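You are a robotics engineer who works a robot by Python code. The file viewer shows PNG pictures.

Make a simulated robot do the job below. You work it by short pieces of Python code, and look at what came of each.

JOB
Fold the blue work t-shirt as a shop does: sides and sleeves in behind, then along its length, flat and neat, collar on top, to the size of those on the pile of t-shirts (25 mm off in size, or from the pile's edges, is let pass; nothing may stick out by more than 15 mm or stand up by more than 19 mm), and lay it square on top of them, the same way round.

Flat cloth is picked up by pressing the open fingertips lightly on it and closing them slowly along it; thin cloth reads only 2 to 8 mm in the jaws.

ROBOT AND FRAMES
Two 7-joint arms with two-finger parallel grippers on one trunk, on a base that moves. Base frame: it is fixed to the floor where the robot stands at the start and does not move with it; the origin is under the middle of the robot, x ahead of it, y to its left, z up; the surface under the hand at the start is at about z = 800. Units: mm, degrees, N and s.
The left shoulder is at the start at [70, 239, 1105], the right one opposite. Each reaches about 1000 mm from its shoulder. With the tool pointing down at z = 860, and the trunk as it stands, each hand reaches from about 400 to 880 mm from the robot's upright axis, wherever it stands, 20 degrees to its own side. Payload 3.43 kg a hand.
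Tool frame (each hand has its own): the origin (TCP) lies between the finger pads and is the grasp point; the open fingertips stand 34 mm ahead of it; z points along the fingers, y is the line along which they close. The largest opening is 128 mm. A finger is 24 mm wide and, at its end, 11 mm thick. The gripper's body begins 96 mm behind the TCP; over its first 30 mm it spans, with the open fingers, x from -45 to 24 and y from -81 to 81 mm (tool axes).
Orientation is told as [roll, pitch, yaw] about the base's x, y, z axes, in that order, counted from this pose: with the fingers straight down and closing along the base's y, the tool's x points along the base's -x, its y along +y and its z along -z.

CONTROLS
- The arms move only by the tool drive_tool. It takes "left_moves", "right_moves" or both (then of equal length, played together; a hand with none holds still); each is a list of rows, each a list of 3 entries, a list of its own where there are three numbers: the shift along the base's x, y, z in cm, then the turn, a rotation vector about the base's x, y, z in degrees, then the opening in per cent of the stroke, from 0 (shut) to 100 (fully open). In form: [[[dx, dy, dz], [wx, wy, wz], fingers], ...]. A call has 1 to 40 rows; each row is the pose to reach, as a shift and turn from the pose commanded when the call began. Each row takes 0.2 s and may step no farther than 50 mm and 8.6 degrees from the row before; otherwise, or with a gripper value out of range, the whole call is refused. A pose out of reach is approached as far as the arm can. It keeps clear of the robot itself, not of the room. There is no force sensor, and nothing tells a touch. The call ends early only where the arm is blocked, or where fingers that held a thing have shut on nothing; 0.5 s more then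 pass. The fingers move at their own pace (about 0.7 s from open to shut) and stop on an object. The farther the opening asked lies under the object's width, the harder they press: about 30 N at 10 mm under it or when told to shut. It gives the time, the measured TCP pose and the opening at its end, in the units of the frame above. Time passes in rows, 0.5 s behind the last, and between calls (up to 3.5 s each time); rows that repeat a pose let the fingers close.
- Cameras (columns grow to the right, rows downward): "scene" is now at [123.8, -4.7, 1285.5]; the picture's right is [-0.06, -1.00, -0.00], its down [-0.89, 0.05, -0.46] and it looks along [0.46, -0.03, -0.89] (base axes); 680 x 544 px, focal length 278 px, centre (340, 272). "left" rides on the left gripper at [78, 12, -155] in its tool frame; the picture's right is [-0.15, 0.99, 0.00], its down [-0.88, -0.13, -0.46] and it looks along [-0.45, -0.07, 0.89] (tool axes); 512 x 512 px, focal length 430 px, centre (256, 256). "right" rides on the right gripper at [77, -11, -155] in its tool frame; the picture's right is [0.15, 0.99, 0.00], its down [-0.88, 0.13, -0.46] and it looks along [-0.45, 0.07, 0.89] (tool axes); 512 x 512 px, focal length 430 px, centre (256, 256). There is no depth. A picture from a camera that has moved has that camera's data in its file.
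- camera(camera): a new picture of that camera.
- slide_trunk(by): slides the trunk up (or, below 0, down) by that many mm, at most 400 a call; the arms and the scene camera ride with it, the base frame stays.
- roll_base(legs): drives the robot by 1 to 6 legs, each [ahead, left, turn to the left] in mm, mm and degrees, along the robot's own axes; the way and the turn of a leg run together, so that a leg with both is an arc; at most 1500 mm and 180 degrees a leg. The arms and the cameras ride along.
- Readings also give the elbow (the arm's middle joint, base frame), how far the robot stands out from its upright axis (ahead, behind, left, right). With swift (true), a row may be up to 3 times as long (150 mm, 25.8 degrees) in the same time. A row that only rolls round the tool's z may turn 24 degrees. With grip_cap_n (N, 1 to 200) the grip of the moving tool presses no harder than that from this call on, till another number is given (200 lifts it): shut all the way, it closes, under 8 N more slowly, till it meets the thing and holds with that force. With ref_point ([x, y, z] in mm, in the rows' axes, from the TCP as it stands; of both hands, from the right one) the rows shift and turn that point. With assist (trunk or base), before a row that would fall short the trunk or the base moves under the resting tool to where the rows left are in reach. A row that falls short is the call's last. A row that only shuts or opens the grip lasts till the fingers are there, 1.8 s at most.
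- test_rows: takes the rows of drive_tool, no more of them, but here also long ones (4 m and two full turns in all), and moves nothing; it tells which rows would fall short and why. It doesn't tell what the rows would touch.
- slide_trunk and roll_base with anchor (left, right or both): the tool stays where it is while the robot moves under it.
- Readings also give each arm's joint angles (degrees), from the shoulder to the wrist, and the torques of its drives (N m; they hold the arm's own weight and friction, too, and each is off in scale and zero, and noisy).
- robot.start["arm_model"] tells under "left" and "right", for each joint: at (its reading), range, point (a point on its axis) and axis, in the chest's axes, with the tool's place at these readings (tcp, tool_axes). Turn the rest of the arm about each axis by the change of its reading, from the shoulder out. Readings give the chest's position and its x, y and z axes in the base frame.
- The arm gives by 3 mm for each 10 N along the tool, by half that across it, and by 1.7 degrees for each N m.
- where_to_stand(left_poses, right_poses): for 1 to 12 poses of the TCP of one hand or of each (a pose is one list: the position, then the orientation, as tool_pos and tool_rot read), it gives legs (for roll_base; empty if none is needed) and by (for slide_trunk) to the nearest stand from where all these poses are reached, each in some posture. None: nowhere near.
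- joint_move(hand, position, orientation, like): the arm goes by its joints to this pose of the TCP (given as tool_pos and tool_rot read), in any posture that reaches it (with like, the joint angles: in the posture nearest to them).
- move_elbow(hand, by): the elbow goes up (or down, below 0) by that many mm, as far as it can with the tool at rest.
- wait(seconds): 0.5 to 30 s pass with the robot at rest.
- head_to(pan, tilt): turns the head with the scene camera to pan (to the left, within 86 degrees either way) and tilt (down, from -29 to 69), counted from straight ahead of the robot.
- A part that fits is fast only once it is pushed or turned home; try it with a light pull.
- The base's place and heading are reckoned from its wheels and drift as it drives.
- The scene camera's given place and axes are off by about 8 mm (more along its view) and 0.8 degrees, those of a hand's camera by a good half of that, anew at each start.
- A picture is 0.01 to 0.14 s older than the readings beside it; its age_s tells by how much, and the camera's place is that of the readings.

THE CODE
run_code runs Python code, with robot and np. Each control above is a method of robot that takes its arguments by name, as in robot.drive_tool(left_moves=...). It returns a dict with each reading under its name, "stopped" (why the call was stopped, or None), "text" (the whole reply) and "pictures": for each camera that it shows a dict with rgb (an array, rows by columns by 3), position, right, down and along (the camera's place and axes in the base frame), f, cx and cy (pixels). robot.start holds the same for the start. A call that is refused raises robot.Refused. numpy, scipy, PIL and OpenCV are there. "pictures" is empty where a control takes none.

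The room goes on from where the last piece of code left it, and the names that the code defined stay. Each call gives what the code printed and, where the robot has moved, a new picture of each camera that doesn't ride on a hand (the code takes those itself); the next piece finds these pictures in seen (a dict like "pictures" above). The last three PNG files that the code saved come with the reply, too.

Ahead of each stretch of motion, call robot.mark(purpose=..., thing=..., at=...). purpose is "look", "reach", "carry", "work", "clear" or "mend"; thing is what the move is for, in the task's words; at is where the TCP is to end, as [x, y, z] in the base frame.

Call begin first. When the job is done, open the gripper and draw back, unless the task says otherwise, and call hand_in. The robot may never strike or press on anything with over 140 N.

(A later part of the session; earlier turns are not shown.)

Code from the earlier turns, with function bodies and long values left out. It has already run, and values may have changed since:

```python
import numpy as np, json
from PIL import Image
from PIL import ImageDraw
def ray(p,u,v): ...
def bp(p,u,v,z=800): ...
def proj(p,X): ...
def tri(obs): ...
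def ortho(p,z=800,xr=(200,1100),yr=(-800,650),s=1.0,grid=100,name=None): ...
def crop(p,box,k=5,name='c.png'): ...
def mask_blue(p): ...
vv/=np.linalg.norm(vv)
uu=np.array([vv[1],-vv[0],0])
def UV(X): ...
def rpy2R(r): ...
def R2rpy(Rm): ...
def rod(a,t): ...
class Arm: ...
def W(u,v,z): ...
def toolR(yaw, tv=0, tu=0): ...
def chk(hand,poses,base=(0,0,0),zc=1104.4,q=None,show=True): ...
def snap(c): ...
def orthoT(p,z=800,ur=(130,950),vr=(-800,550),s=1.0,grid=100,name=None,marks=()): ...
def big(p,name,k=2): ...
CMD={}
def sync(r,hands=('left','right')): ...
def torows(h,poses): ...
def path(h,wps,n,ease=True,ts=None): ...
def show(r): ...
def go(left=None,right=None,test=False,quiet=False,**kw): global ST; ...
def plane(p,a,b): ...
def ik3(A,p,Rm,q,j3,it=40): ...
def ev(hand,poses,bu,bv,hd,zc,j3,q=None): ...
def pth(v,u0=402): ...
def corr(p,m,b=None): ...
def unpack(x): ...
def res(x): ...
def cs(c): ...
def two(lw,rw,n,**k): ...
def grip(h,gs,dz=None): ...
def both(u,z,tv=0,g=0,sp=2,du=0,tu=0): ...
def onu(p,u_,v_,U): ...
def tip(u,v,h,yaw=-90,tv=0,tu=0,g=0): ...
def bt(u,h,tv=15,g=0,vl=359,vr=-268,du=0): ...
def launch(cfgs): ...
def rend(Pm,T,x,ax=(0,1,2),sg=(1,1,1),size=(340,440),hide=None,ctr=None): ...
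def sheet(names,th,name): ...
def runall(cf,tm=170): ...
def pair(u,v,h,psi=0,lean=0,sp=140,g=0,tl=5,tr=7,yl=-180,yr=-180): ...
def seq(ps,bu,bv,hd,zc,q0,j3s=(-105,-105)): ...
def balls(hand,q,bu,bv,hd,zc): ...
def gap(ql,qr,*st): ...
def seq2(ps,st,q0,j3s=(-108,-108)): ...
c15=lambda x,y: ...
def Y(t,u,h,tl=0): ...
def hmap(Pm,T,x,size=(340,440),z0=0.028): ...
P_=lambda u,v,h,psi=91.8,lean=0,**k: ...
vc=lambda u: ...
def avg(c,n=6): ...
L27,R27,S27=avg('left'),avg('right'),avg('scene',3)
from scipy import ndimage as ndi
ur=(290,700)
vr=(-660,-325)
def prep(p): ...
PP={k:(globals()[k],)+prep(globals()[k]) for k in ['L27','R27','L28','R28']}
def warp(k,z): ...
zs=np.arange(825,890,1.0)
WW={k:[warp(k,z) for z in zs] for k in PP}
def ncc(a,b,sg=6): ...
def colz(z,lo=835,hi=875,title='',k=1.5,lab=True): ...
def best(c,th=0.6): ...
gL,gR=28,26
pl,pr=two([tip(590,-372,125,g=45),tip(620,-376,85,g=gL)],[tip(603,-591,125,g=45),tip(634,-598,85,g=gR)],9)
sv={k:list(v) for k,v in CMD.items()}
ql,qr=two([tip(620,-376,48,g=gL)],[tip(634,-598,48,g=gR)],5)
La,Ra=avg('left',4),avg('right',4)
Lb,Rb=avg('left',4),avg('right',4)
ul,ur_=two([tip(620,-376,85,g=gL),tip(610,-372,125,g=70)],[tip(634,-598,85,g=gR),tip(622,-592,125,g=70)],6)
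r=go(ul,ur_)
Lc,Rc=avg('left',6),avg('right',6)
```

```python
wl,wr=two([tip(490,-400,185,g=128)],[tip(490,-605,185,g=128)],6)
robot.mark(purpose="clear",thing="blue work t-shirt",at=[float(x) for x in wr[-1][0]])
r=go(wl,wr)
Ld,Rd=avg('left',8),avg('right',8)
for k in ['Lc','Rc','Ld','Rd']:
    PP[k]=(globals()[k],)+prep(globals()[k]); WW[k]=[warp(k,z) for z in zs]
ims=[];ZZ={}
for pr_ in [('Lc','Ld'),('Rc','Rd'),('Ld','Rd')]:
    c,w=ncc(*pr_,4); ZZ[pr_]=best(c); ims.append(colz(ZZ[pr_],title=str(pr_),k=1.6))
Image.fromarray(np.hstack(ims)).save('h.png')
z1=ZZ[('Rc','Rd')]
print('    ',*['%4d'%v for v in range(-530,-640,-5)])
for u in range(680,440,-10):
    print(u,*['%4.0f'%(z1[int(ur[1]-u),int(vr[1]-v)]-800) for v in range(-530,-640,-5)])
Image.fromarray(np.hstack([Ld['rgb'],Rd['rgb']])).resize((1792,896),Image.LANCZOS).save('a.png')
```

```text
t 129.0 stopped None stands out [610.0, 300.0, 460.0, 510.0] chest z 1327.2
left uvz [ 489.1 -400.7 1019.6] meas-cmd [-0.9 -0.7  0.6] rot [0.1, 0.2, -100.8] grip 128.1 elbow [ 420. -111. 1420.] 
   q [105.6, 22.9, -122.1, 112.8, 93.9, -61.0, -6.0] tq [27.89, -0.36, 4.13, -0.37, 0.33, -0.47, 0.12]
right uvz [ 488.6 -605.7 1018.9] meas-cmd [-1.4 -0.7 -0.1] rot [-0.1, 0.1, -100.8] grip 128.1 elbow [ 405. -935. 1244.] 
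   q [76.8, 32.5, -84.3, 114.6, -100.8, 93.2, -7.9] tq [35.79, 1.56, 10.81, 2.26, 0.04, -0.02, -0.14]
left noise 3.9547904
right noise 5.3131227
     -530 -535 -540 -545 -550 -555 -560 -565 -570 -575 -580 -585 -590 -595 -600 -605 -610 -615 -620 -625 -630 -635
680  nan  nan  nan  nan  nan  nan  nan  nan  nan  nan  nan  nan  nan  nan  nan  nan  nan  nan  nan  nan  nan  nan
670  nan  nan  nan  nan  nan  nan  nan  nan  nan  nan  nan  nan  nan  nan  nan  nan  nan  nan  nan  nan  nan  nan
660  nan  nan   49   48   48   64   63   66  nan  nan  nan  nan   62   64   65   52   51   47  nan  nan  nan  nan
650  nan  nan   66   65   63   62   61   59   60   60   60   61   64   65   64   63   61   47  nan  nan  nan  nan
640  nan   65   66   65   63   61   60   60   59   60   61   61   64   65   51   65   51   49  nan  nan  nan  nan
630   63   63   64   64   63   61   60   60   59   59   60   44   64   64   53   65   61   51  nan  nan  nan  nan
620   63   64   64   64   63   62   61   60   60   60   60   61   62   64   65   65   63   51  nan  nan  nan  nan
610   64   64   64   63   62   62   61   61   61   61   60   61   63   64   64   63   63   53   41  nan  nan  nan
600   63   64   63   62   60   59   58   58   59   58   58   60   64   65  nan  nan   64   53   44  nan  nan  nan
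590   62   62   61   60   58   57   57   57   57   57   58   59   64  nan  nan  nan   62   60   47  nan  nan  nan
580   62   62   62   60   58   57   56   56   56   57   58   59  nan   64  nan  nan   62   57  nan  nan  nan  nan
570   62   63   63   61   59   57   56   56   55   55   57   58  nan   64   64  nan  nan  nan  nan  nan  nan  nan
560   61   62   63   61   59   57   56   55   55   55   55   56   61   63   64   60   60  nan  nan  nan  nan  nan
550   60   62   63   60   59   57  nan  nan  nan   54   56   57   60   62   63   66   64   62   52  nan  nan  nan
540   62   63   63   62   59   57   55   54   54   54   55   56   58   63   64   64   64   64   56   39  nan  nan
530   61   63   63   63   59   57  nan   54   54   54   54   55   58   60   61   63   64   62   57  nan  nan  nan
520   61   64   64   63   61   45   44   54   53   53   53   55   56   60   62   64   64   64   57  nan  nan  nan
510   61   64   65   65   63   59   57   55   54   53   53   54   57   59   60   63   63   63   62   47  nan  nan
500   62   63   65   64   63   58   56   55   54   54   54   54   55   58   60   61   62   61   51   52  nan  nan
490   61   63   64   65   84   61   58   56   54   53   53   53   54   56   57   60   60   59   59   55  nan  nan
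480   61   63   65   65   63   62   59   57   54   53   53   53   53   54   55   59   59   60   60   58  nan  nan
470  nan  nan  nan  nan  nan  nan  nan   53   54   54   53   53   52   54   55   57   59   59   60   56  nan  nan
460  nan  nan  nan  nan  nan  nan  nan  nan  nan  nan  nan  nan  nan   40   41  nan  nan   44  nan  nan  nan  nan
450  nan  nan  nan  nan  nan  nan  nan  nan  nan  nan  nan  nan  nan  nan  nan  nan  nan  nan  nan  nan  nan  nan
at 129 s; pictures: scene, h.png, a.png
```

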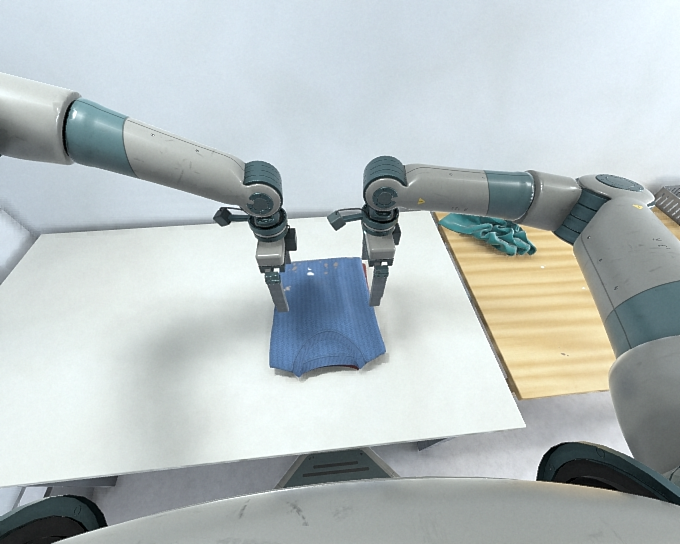

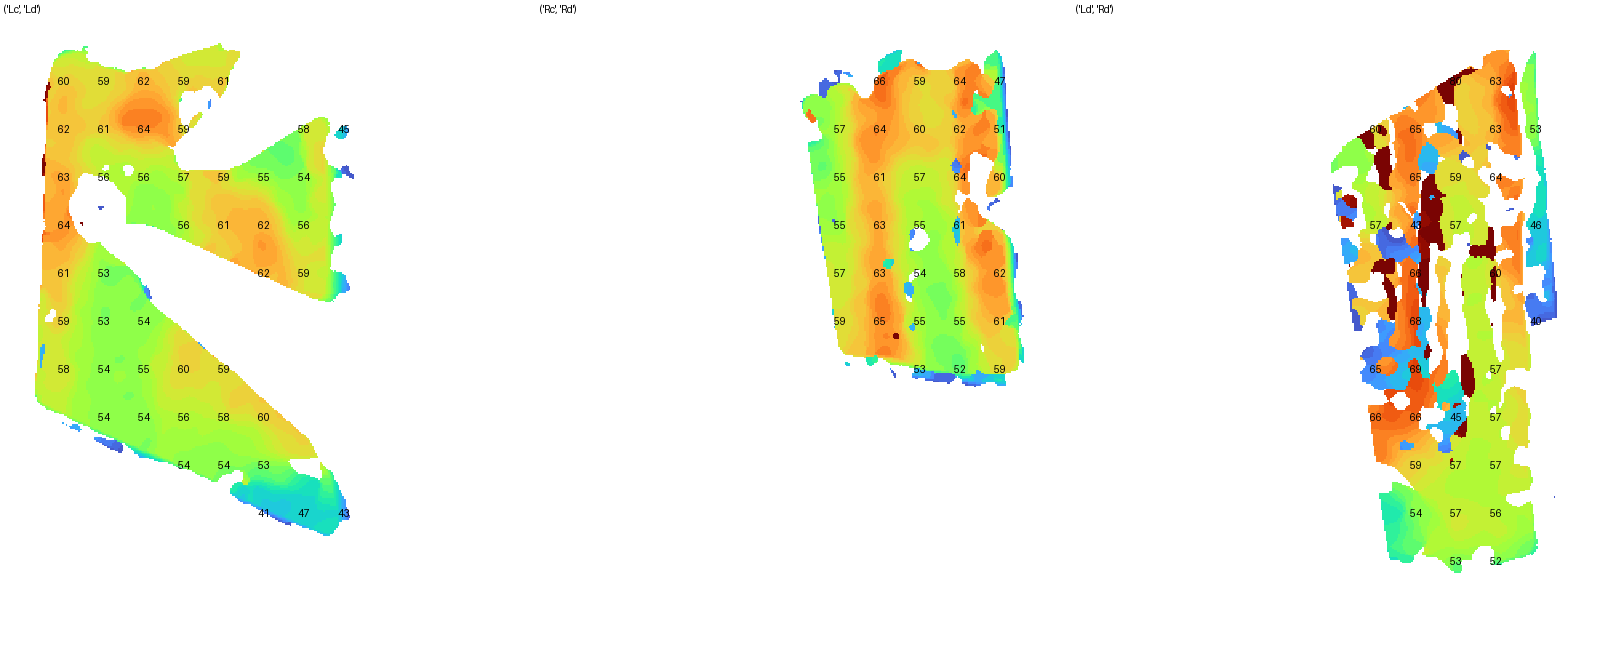

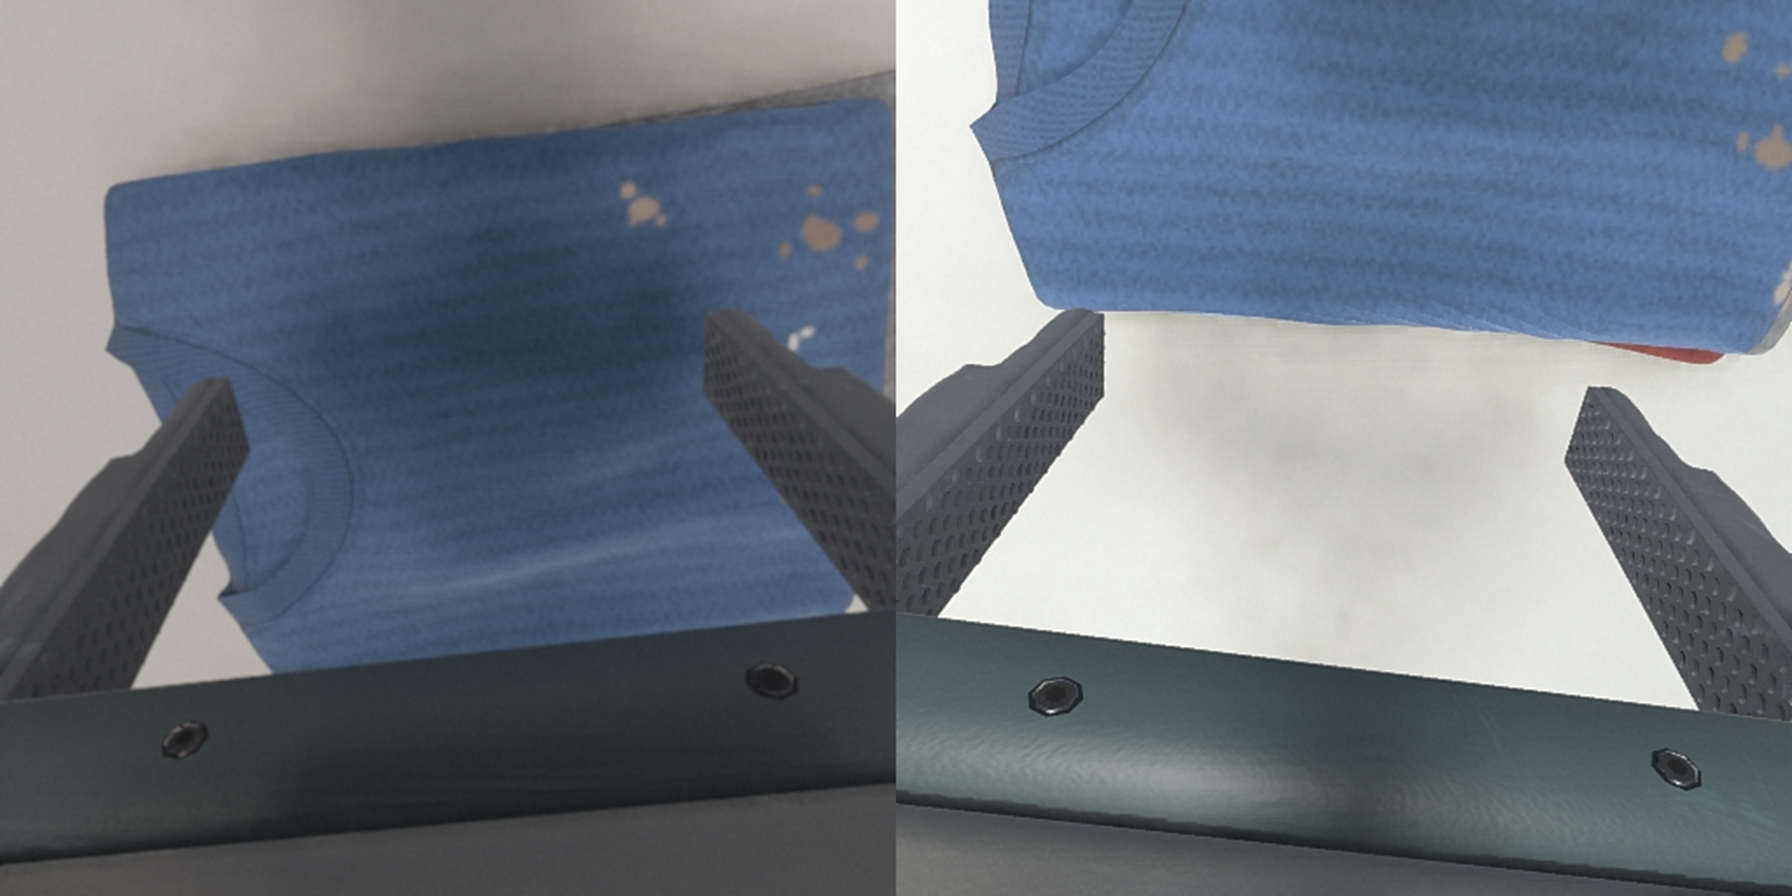

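```python
Sd=avg('scene',8)
crop(Sd,(250,240,410,395),7,'a.png')
ims=[np.array(orthoT(p,z=855,ur=(270,710),vr=(-680,-300),s=1.5,grid=50)) for p in (Sd,Ld,Rd)]
Image.fromarray(np.hstack(ims)).save('b.png')
def outline(p,z):
    I=np.array(orthoT(p,z=z,ur=(270,710),vr=(-680,-300),s=1.0,grid=0)).astype(int)
    m=(I[...,2]-I[...,0]>28)&(I[...,2]-I[...,1]>10)
    m=ndi.binary_opening(ndi.binary_fill_holes(m),iterations=1); return m
mL,mR,mS=outline(Ld,855),outline(Rd,855),outline(Sd,855)
for u in range(660,330,-30):
    i=710-u
    f=lambda m,k:(-300-np.nonzero(m[i])[0][k]) if m[i].any() else None
    print(u,'left',f(mL,0),'right',f(mR,-1))
for v in range(-370,-620,-30):
    j=-300-v; a=np.nonzero(mS[:,j])[0]; print(v,'far',710-a[0],'near',710-a[-1])
```

```text
scene noise 1.1710744
660 left -358 right -613
630 left -357 right -614
600 left -355 right -616
570 left -354 right -617
540 left -353 right -620
510 left -351 right -622
480 left -350 right -626
450 left -347 right -628
420 left -346 right -630
390 left -346 right -634
360 left -346 right -632
-370 far 648 near 334
-400 far 667 near 325
-430 far 672 near 317
-460 far 673 near 328
-490 far 676 near 332
-520 far 677 near 333
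-550 far 678 near 331
-580 far 674 near 328
-610 far 673 near 344
at 129 s; pictures: a.png, b.png
```

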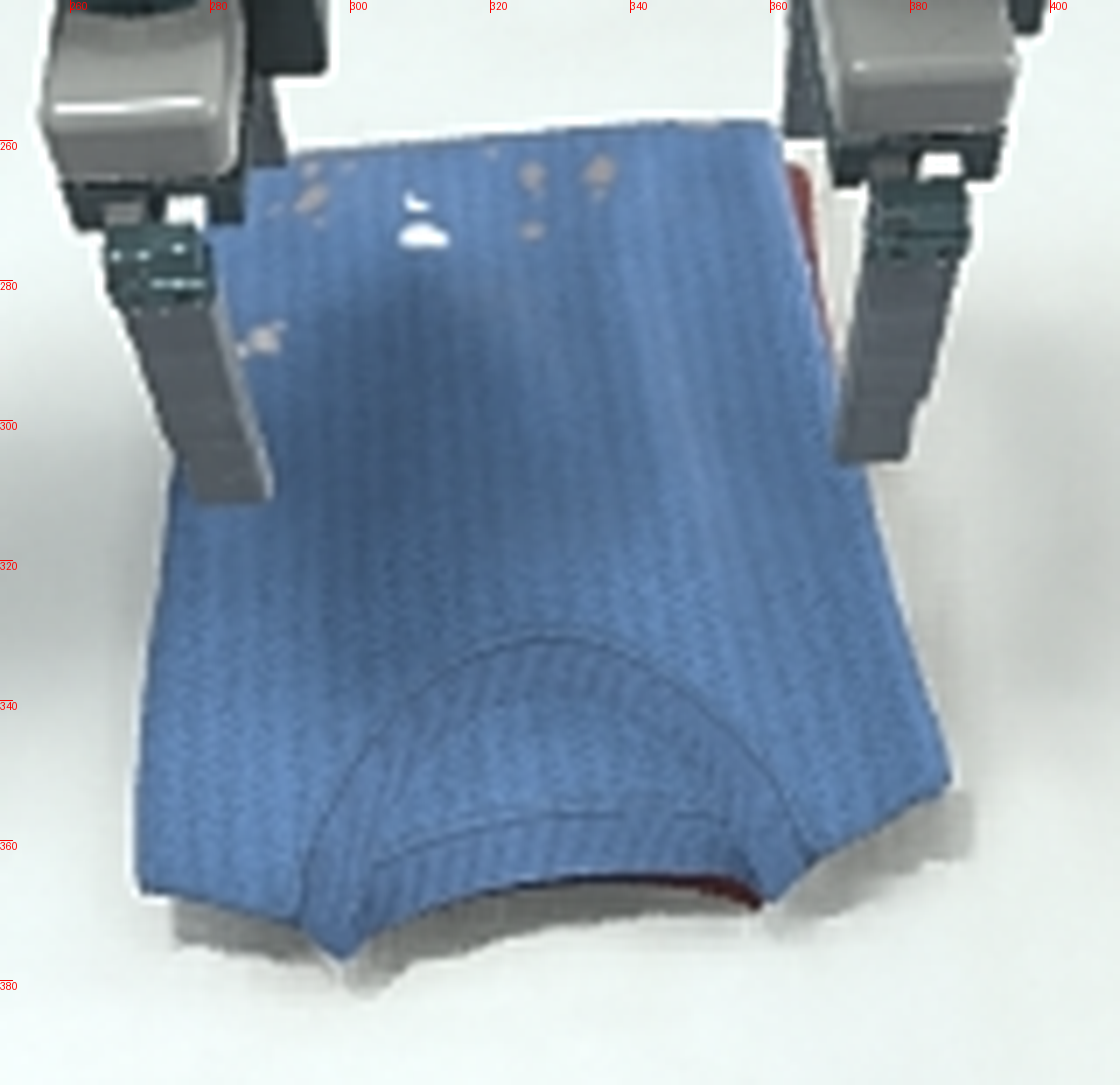

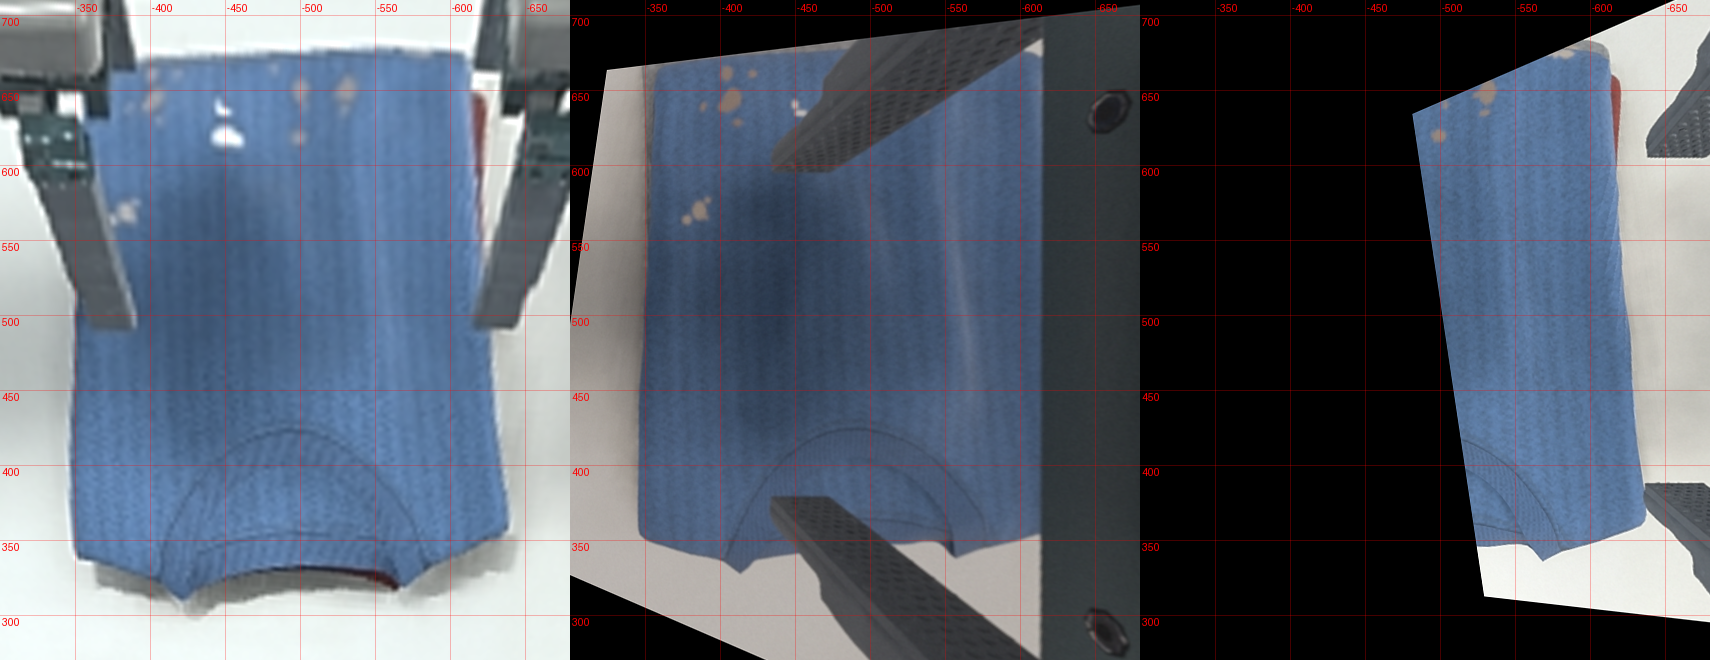

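```python
for k in ['La','Lb','Lc','Ld','L27','Ra','Rb','Rc','Rd','R27']:
    p=globals()[k]; print(k,np.round(UV(p['position']),1),round(p['position'][2],1))
rows=[]
for z in (829.5,858):
    ims=[np.array(orthoT(p,z=z,ur=(620,720),vr=(-640,-490),s=3,grid=10)) for p in (Ra,Rc,R27,Rd)]
    rows.append(np.hstack(ims))
for z in (829.5,858):
    ims=[np.array(orthoT(p,z=z,ur=(620,720),vr=(-480,-330),s=3,grid=10)) for p in (La,Lc,L27,Ld)]
    rows.append(np.hstack(ims))
Image.fromarray(np.vstack(rows)).save('a.png')
```

```text
La [ 627.6 -296.6] 1076.3
Lb [ 627.7 -297. ] 1041.7
Lc [ 618.  -292.9] 1116.7
Ld [ 497.8 -321.2] 1177.1
L27 [ 582.4 -294.1] 1181.9
Ra [ 620.3 -519. ] 1072.2
Rb [ 620.6 -518.7] 1037.3
Rc [ 608.5 -512.9] 1111.8
Rd [ 477.4 -527.3] 1172.0
R27 [ 561.6 -521.8] 1177.4
at 129 s; pictures: a.png
```

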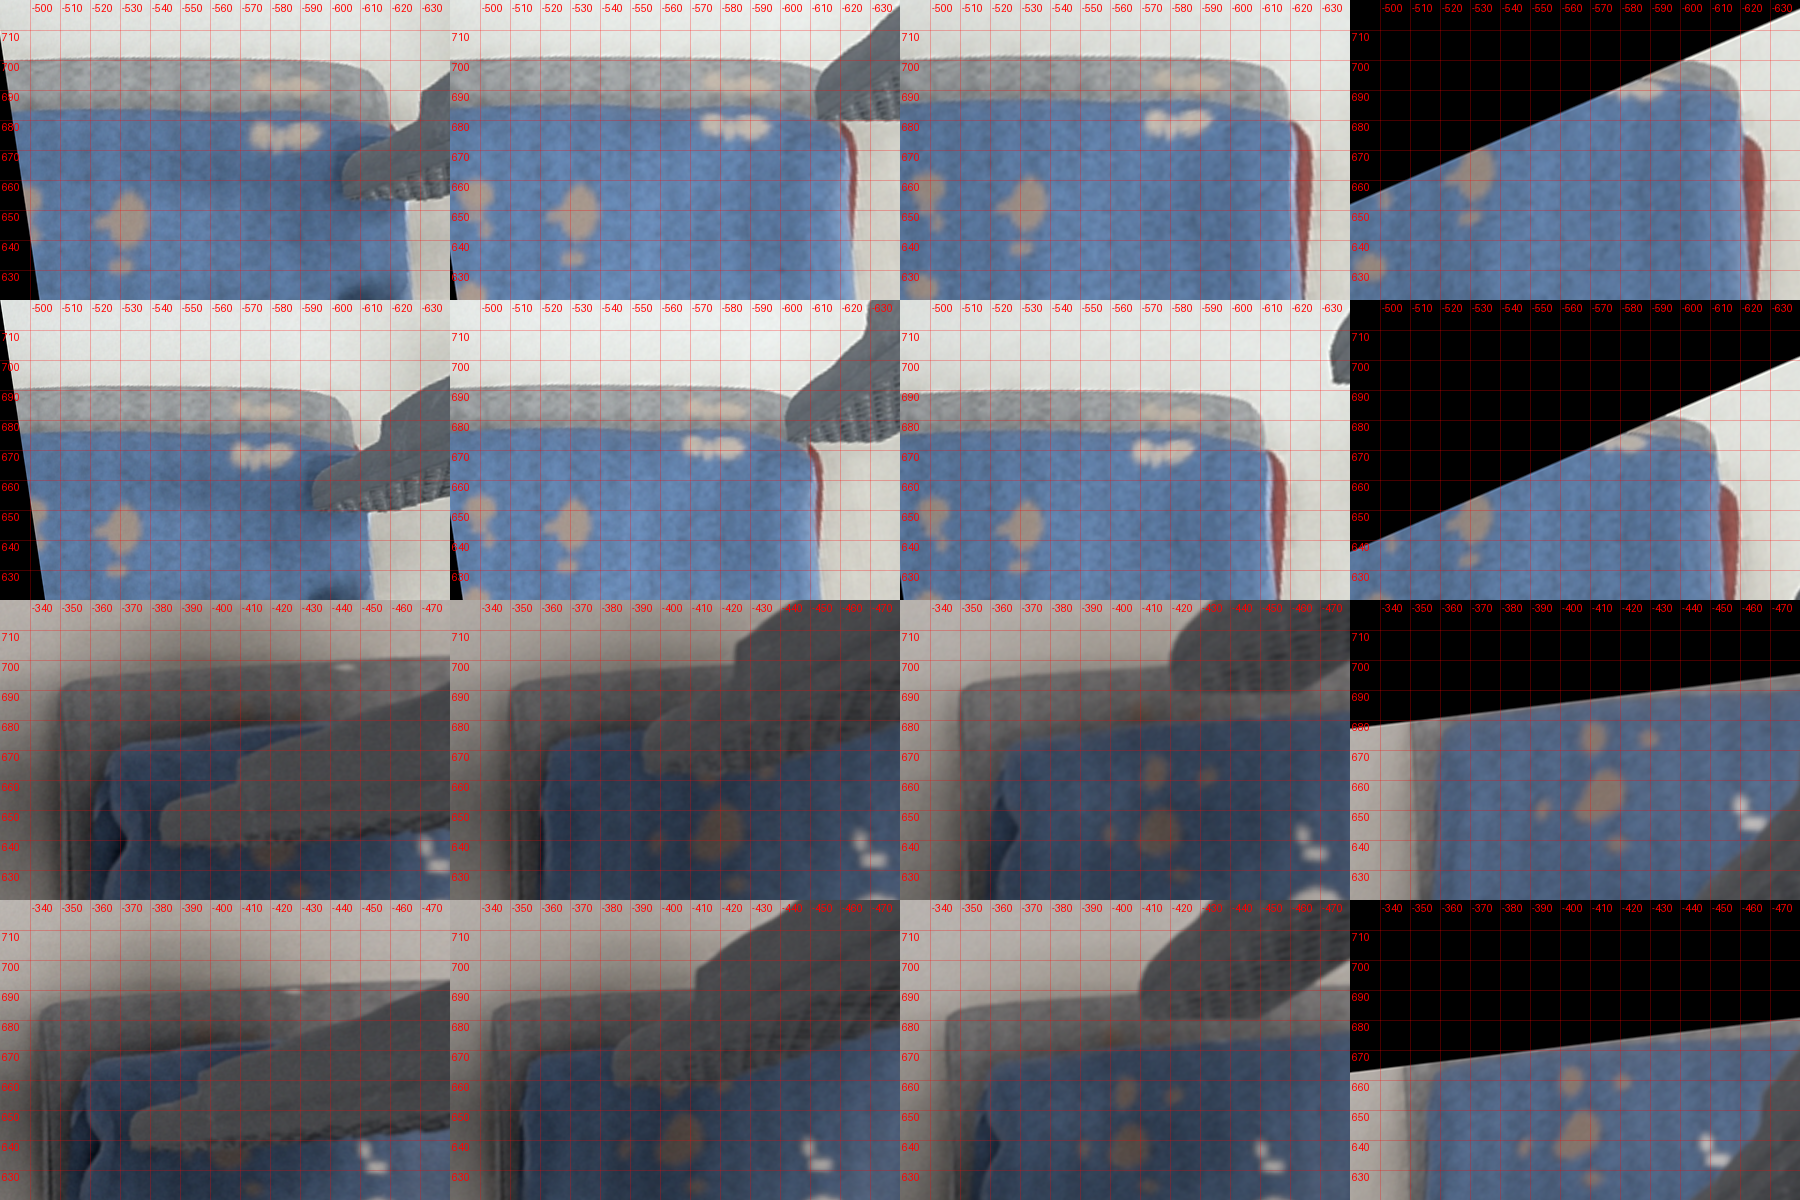

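```python
names=[k for k,v in list(globals().items()) if isinstance(v,dict) and 'rgb' in v and 'position' in v]
for k in names:
    p=globals()[k]; uvp=proj(p,W(680,-490,830)); uvn=proj(p,W(320,-490,830))
    print(k,p['rgb'].shape[:2],np.round(UV(np.array(p['position']))),round(p['position'][2]),np.round(uvp),np.round(uvn))
```

```text
S (544, 680) [123.  18.] 1286 [593. 171.] [655. 325.]
L (512, 512) [563. 312.] 1274 [-540.  132.] [-999. -450.]
R (512, 512) [ 436. -139.] 1210 [-193.  181.] [-276. -418.]
S2 (544, 680) [117. -38.] 1295 [346. 157.] [443. 231.]
p (544, 680) [117. -38.] 1295 [346. 157.] [443. 231.]
S3 (544, 680) [ 20. -37.] 1519 [452. 235.] [497. 329.]
L3 (512, 512) [493. 173.] 1495 [-120.  226.] [-269.  -27.]
R3 (512, 512) [ 286. -247.] 1429 [ 73. 283.] [59. 36.]
L4 (512, 512) [432. 348.] 1249 [176. 581.] [-33. 528.]
R4 (512, 512) [ 337. -195.] 1223 [302. 429.] [ 56. 262.]
S4 (544, 680) [ 20. -37.] 1519 [453. 236.] [497. 330.]
S5 (544, 680) [  34. -202.] 1520 [407. 242.] [438. 339.]
L5 (512, 512) [431. 352.] 1248 [176. 581.] [-33. 528.]
R5 (512, 512) [ 335. -192.] 1224 [299. 429.] [ 55. 263.]
L6 (512, 512) [413. 425.] 1081 [529. 712.] [281. 725.]
R6 (512, 512) [ 390. -189.] 1080 [531. 467.] [118. 427.]
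L7 (512, 512) [409. 435.] 994 [565. 809.] [285. 820.]
R7 (512, 512) [ 395. -189.] 990 [596. 592.] [ 64. 549.]
S8 (544, 680) [  29. -200.] 1524 [406. 243.] [438. 340.]
L8 (512, 512) [411. 437.] 1239 [477. 590.] [276. 603.]
R8 (512, 512) [ 397. -191.] 1234 [452. 356.] [149. 319.]
S9 (544, 680) [  28. -200.] 1525 [406. 243.] [437. 340.]
L9 (512, 512) [372. 438.] 1533 [352. 434.] [214. 480.]
R9 (512, 512) [ 358. -190.] 1523 [301. 224.] [ 99. 217.]
S10 (544, 680) [  30. -200.] 1525 [406. 243.] [438. 341.]
L10 (512, 512) [605. 436.] 1244 [308. 596.] [110. 674.]
R10 (512, 512) [ 587. -191.] 1234 [206. 320.] [-182.  331.]
S11 (544, 680) [  28. -200.] 1525 [406. 243.] [437. 340.]
L11 (512, 512) [342. 437.] 1015 [483. 667.] [280. 826.]
R11 (512, 512) [ 313. -191.] 1003 [475. 419.] [ 85. 542.]
S12 (544, 680) [  27. -200.] 1526 [406. 243.] [437. 340.]
L12 (512, 512) [279. 437.] 980 [501. 644.] [325. 835.]
R12 (512, 512) [ 247. -192.] 965 [502. 403.] [177. 565.]
S13 (544, 680) [  30. -200.] 1526 [406. 244.] [437. 341.]
L13 (512, 512) [549. 438.] 1252 [333. 578.] [143. 655.]
R13 (512, 512) [ 512. -192.] 1242 [263. 315.] [-85. 325.]
S14 (544, 680) [  27. -200.] 1525 [406. 243.] [437. 340.]
L14 (512, 512) [259. 439.] 989 [537. 651.] [346. 804.]
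R14 (512, 512) [ 219. -191.] 979 [574. 427.] [245. 532.]
S15 (544, 680) [  27. -200.] 1525 [406. 243.] [437. 340.]
L15 (512, 512) [286. 438.] 1000 [597. 723.] [355. 803.]
R15 (512, 512) [ 238. -191.] 991 [666. 500.] [265. 539.]
S16 (544, 680) [  30. -200.] 1521 [407. 243.] [438. 340.]
L16 (512, 512) [596.  30.] 1061 [2176. -798.] [1049.  296.]
R16 (512, 512) [415.  54.] 1071 [1695. -441.] [1035.  349.]
L17 (512, 512) [596.  29.] 989 [ 4718. -1829.] [1261.  379.]
R17 (512, 512) [416.  56.] 1002 [2594. -767.] [1265.  424.]
S18 (544, 680) [  28. -201.] 1526 [406. 243.] [437. 340.]
L18 (512, 512) [595.  30.] 990 [ 4320. -1660.] [1252.  377.]
R18 (512, 512) [416.  56.] 1002 [2594. -757.] [1264.  427.]
S19 (544, 680) [  30. -200.] 1525 [406. 243.] [438. 340.]
L19 (512, 512) [596.   9.] 1370 [ 803. -244.] [664. 155.]
R19 (512, 512) [414.  36.] 1380 [ 763. -101.] [626. 222.]
S20 (544, 680) [  29. -203.] 1526 [406. 243.] [437. 340.]
L20 (512, 512) [319. -29.] 1378 [594. 316.] [342. 311.]
R20 (512, 512) [ 306. -211.] 1392 [549. 374.] [291. 313.]
S21 (544, 680) [-166. -512.] 1526 [316. 211.] [319. 288.]
L21 (512, 512) [ 123. -336.] 1378 [910.  86.] [513. 109.]
R21 (512, 512) [ 113. -520.] 1392 [846. 188.] [509. 122.]
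S22 (544, 680) [-164. -512.] 1529 [316. 212.] [319. 289.]
L22 (512, 512) [ 255. -333.] 1046 [1486.  314.] [470. 282.]
R22 (512, 512) [ 245. -517.] 1061 [1550.  274.] [519.  88.]
S23 (544, 680) [-164. -512.] 1528 [316. 212.] [319. 289.]
L23 (512, 512) [ 343. -331.] 1045 [1183.  311.] [321. 281.]
R23 (512, 512) [ 332. -514.] 1061 [1277.  231.] [336.  62.]
S24 (544, 680) [  95. -501.] 1528 [323. 263.] [328. 374.]
L24 (512, 512) [ 601. -316.] 1044 [499. 309.] [-14. 280.]
R24 (512, 512) [ 592. -500.] 1061 [545. 135.] [-109.    8.]
S25 (544, 680) [  91. -501.] 1528 [323. 263.] [328. 374.]
L25 (512, 512) [ 721. -316.] 1017 [340. 326.] [-65. 264.]
R25 (512, 512) [ 710. -498.] 1036 [356.  97.] [-172.    7.]
S26 (544, 680) [  95. -501.] 1528 [323. 263.] [328. 375.]
L26 (512, 512) [ 709. -317.] 1033 [306. 312.] [-144.  301.]
R26 (512, 512) [ 693. -499.] 1048 [312.  89.] [-323.  -23.]
S27 (544, 680) [  94. -501.] 1528 [323. 263.] [328. 374.]
L27 (512, 512) [ 582. -294.] 1182 [392. 253.] [ 19. 299.]
R27 (512, 512) [ 562. -522.] 1177 [427.  16.] [-107.  -78.]
L28 (512, 512) [ 448. -264.] 1206 [524. 252.] [165. 295.]
R28 (512, 512) [ 426. -466.] 1202 [550. 120.] [116.  49.]
La (512, 512) [ 628. -297.] 1076 [369. 328.] [-108.  382.]
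Ra (512, 512) [ 620. -519.] 1072 [387. -10.] [-436. -158.]
Lb (512, 512) [ 628. -297.] 1042 [381. 361.] [-147.  419.]
Rb (512, 512) [ 621. -519.] 1037 [409. -17.] [-580. -196.]
Lc (512, 512) [ 618. -293.] 1117 [369. 299.] [-59. 350.]
Rc (512, 512) [ 609. -513.] 1112 [385.  13.] [-294. -106.]
Ld (512, 512) [ 498. -321.] 1177 [493. 218.] [ 92. 270.]
Rd (512, 512) [ 477. -527.] 1172 [550.  28.] [ 25. -65.]
Sd (544, 680) [  93. -501.] 1528 [323. 263.] [328. 374.]
at 129 s; pictures: none, as the robot has not moved
```

```python
def sheet(keys,z,ur_,vr_,s,grid,nc,name):
    ims=[]
    for k in keys:
        I=orthoT(globals()[k],z=z,ur=ur_,vr=vr_,s=s,grid=grid); ImageDraw.Draw(I).text((30,14),k,fill=(255,255,0)); ims.append(np.array(I))
    while len(ims)%nc: ims.append(np.zeros_like(ims[0]))
    Image.fromarray(np.vstack([np.hstack(ims[i:i+nc]) for i in range(0,len(ims),nc)])).save(name)
sheet(['R4','R6','R8','R9','R13','L20','R20','S20'],829.5,(270,730),(-680,-310),1.3,50,4,'a.png')
sheet(['S21','S22','S23','S24','S25','S26','S27','Sd'],829.5,(270,730),(-680,-310),1.3,50,4,'b.png')
```

```text
at 129 s; pictures: a.png, b.png
```

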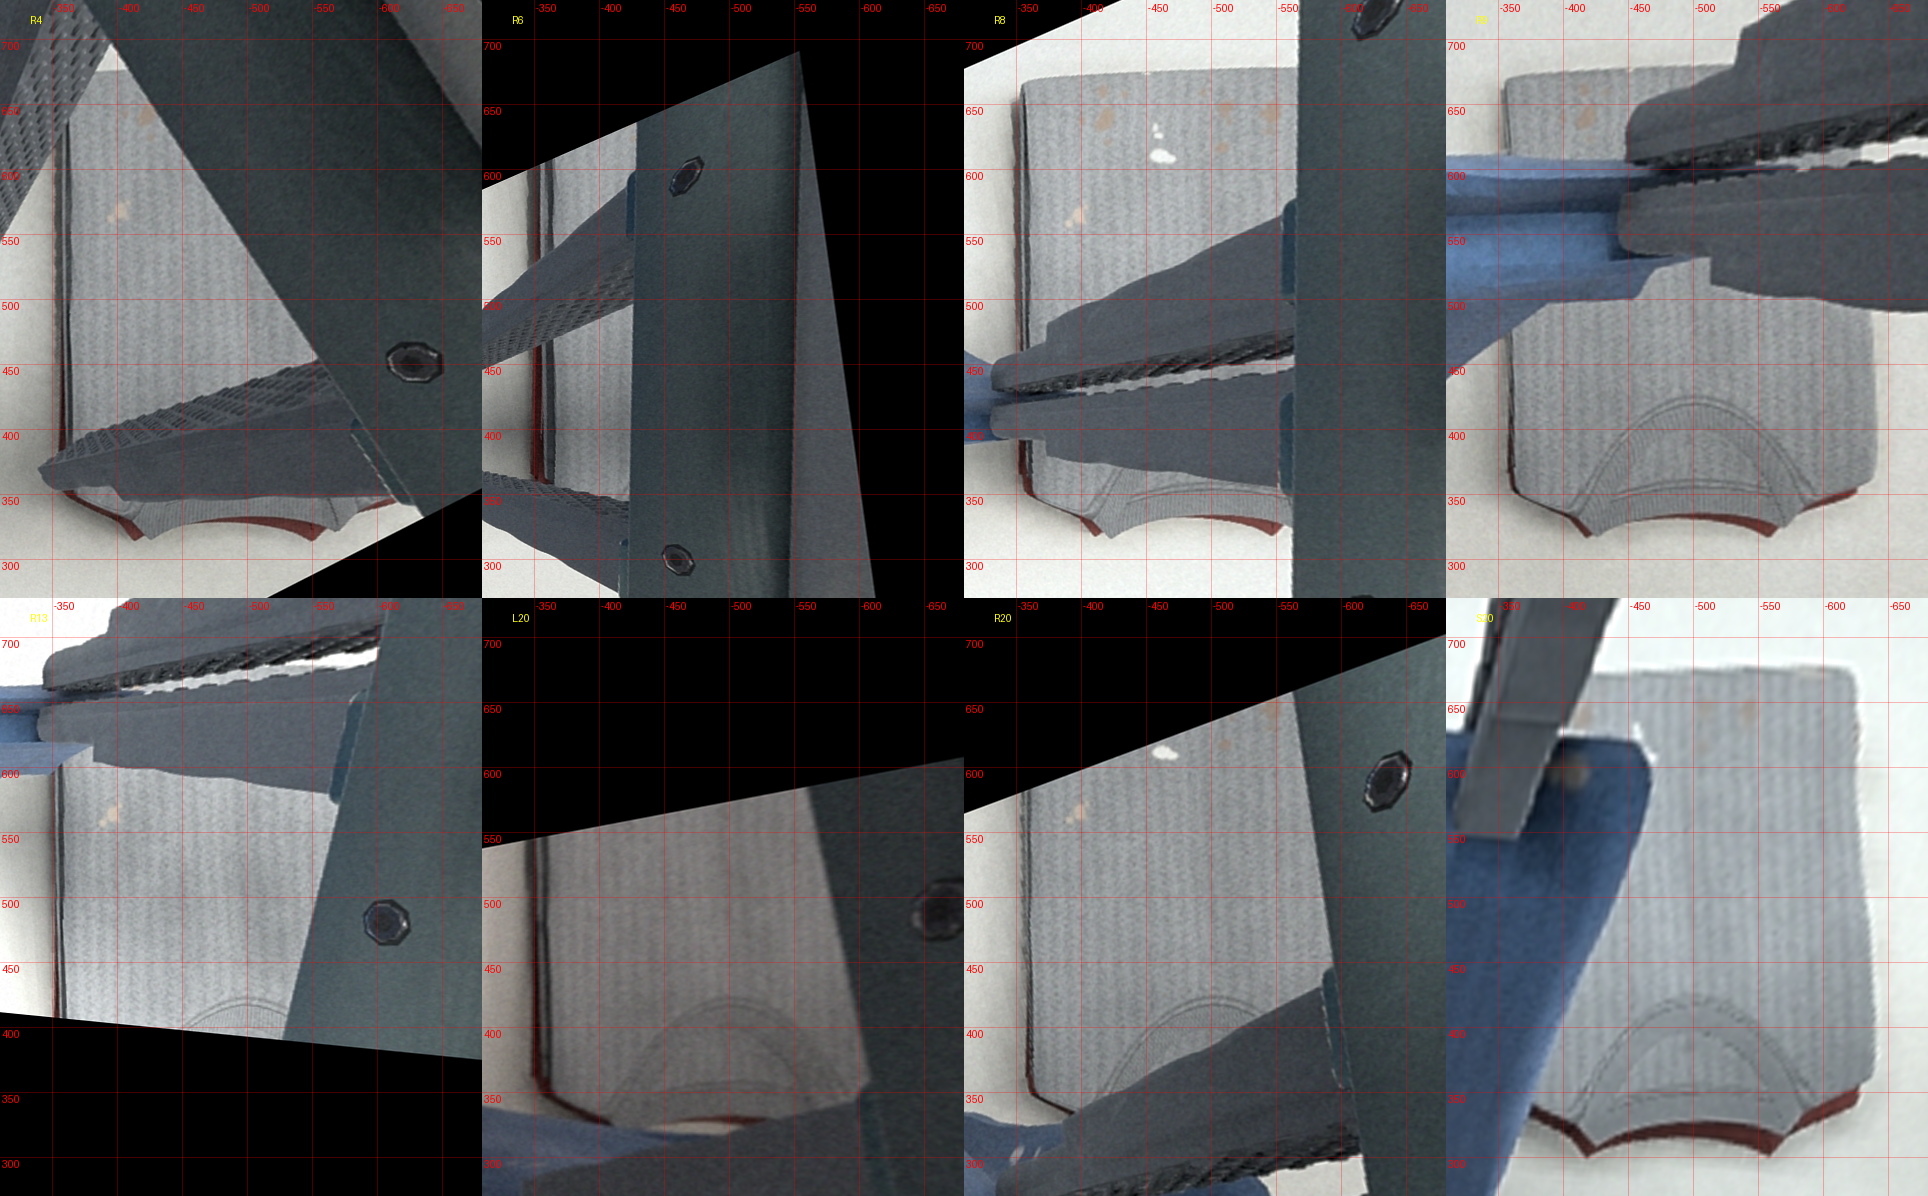

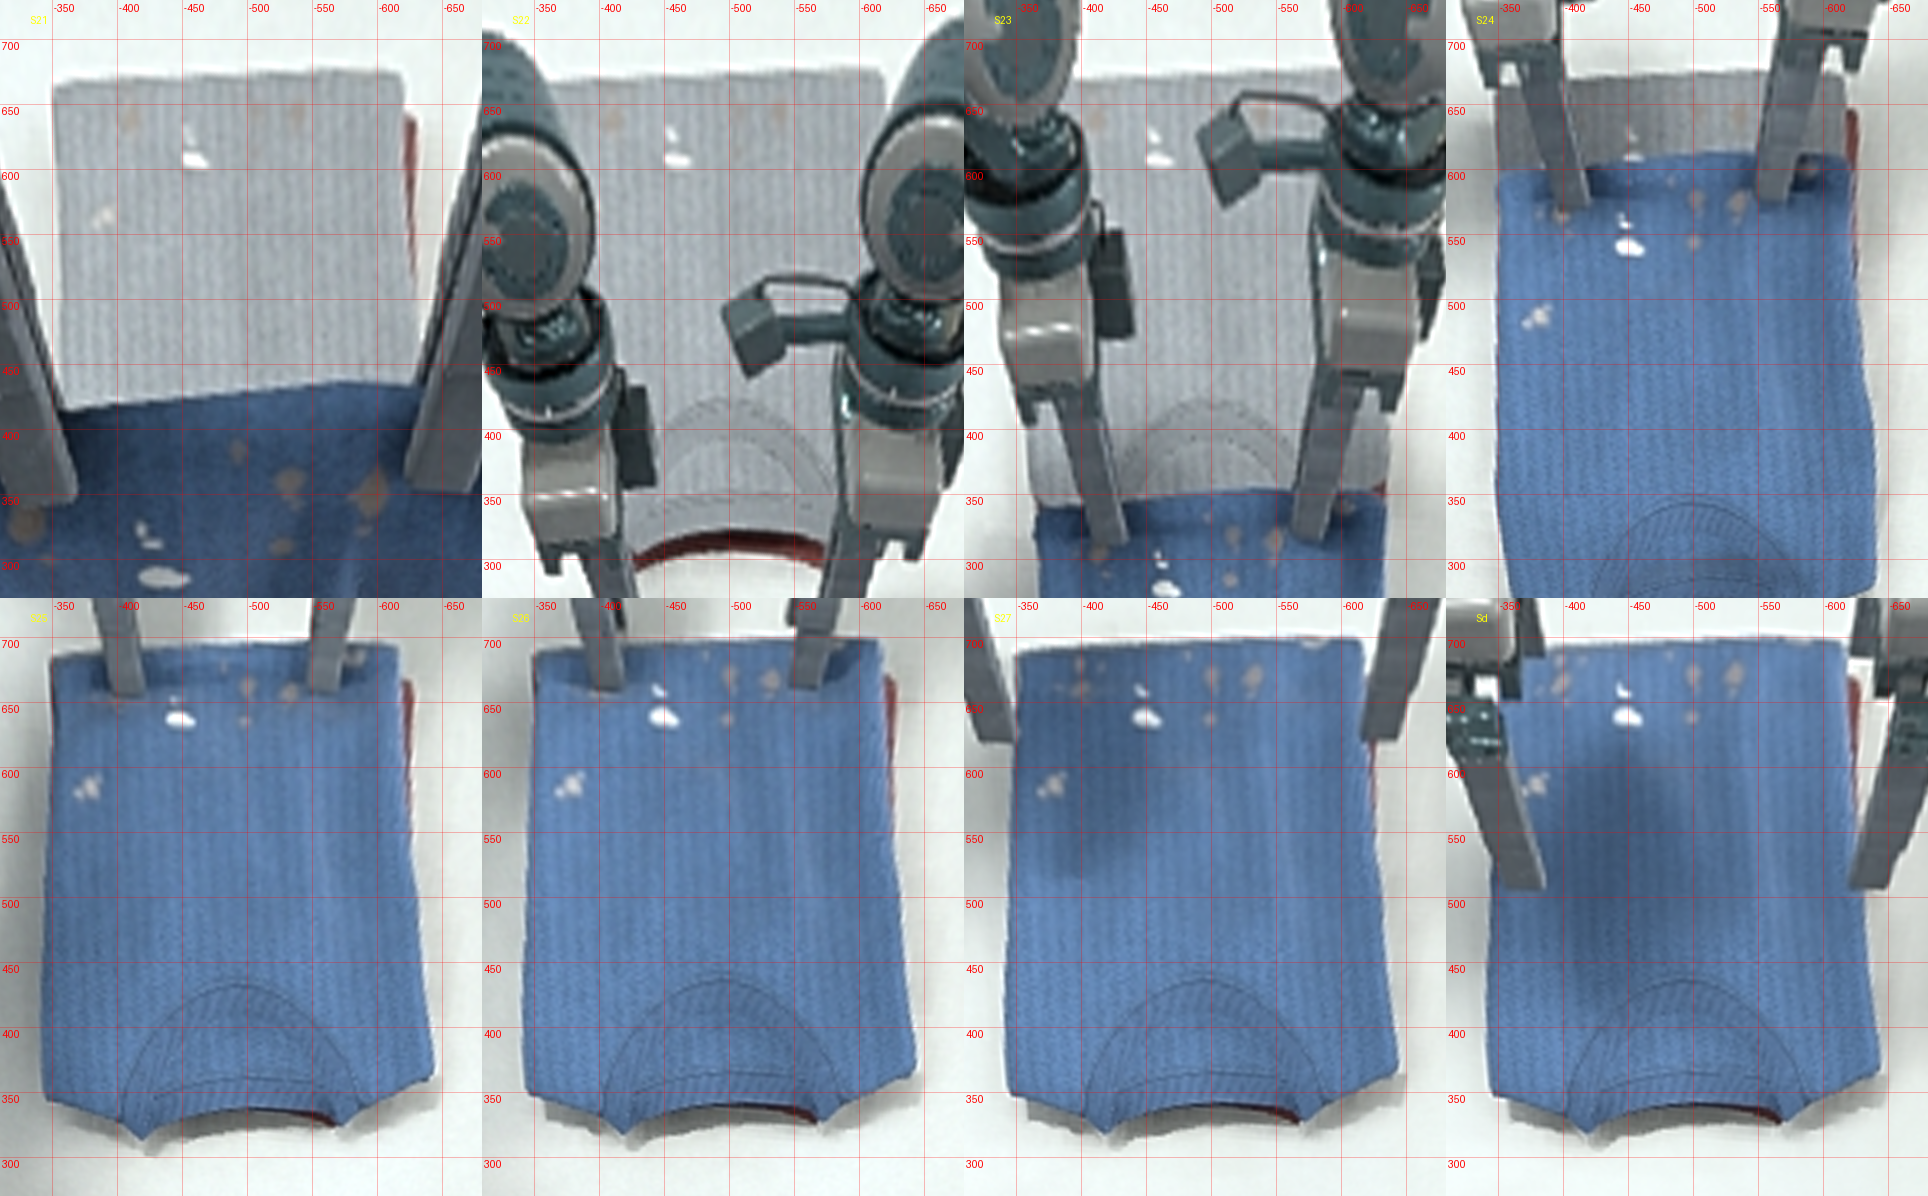

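```python
def dirs(Rm): return {n:np.round([Rm[:,i]@uu,Rm[:,i]@vv,Rm[2,i]],2).tolist() for i,n in enumerate('xyz')}
for a in [(0,0,0),(0,0,40),(0,0,-40),(-180,0,8),(-180,0,-8),(-90,0,0)]: print(a,dirs(toolR(*a)))
am=robot.start['arm_model']['left']
print(am)
sheet(['L24','R24','L25','R25','L26','R26'],829.5,(560,740),(-660,-320),1.8,20,2,'a.png')
sheet(['S3'],800,(130,950),(-800,550),1.2,100,1,'b.png')
```

```text
(0, 0, 0) {'x': [-1.0, 0.0, 0.0], 'y': [0.0, 1.0, 0.0], 'z': [0.0, 0.0, -1.0]}
(0, 0, 40) {'x': [-1.0, 0.0, 0.0], 'y': [0.0, 0.77, 0.64], 'z': [-0.0, 0.64, -0.77]}
(0, 0, -40) {'x': [-1.0, 0.0, -0.0], 'y': [0.0, 0.77, -0.64], 'z': [0.0, -0.64, -0.77]}
(-180, 0, 8) {'x': [1.0, -0.0, -0.0], 'y': [-0.0, -0.99, -0.14], 'z': [-0.0, 0.14, -0.99]}
(-180, 0, -8) {'x': [1.0, -0.0, 0.0], 'y': [-0.0, -0.99, 0.14], 'z': [0.0, -0.14, -0.99]}
(-90, 0, 0) {'x': [0.0, 1.0, 0.0], 'y': [1.0, -0.0, 0.0], 'z': [0.0, 0.0, -1.0]}
{'at': [120.76, 25.46, -106.17, 70.5, 116.53, -97.18, 42.82], 'range': [[-66.0, 170.0], [-23.0, 147.0], [-147.0, 147.0], [2.0, 144.0], [-164.0, 164.0], [-115.0, 115.0], [-172.0, 172.0]], 'point': [[65.3, 163.7, 0.6], [65.3, 239.8, 0.6], [164.7, 295.1, 60.3], [413.0, 395.8, 198.9], [509.8, 345.9, 227.6], [676.2, 191.6, 257.5], [676.6, 191.6, 202.5]], 'axis': [[0.0, -1.0, 0.0004], [-0.5151, 0.0003, 0.8571], [-0.7739, -0.43, -0.4649], [0.3921, 0.2511, -0.885], [-0.7271, 0.6739, -0.1309], [-0.6793, -0.7338, -0.0045], [-0.0074, 0.0008, 1.0]], 'slides': [False, False, False, False, False, False, False], 'tcp': [677.9, 191.4, 21.5], 'tool_axes': [[-1.0, -0.0005, -0.0074], [-0.0004, 1.0, -0.0008], [0.0074, -0.0008, -1.0]]}
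at 129 s; pictures: a.png, b.png
```

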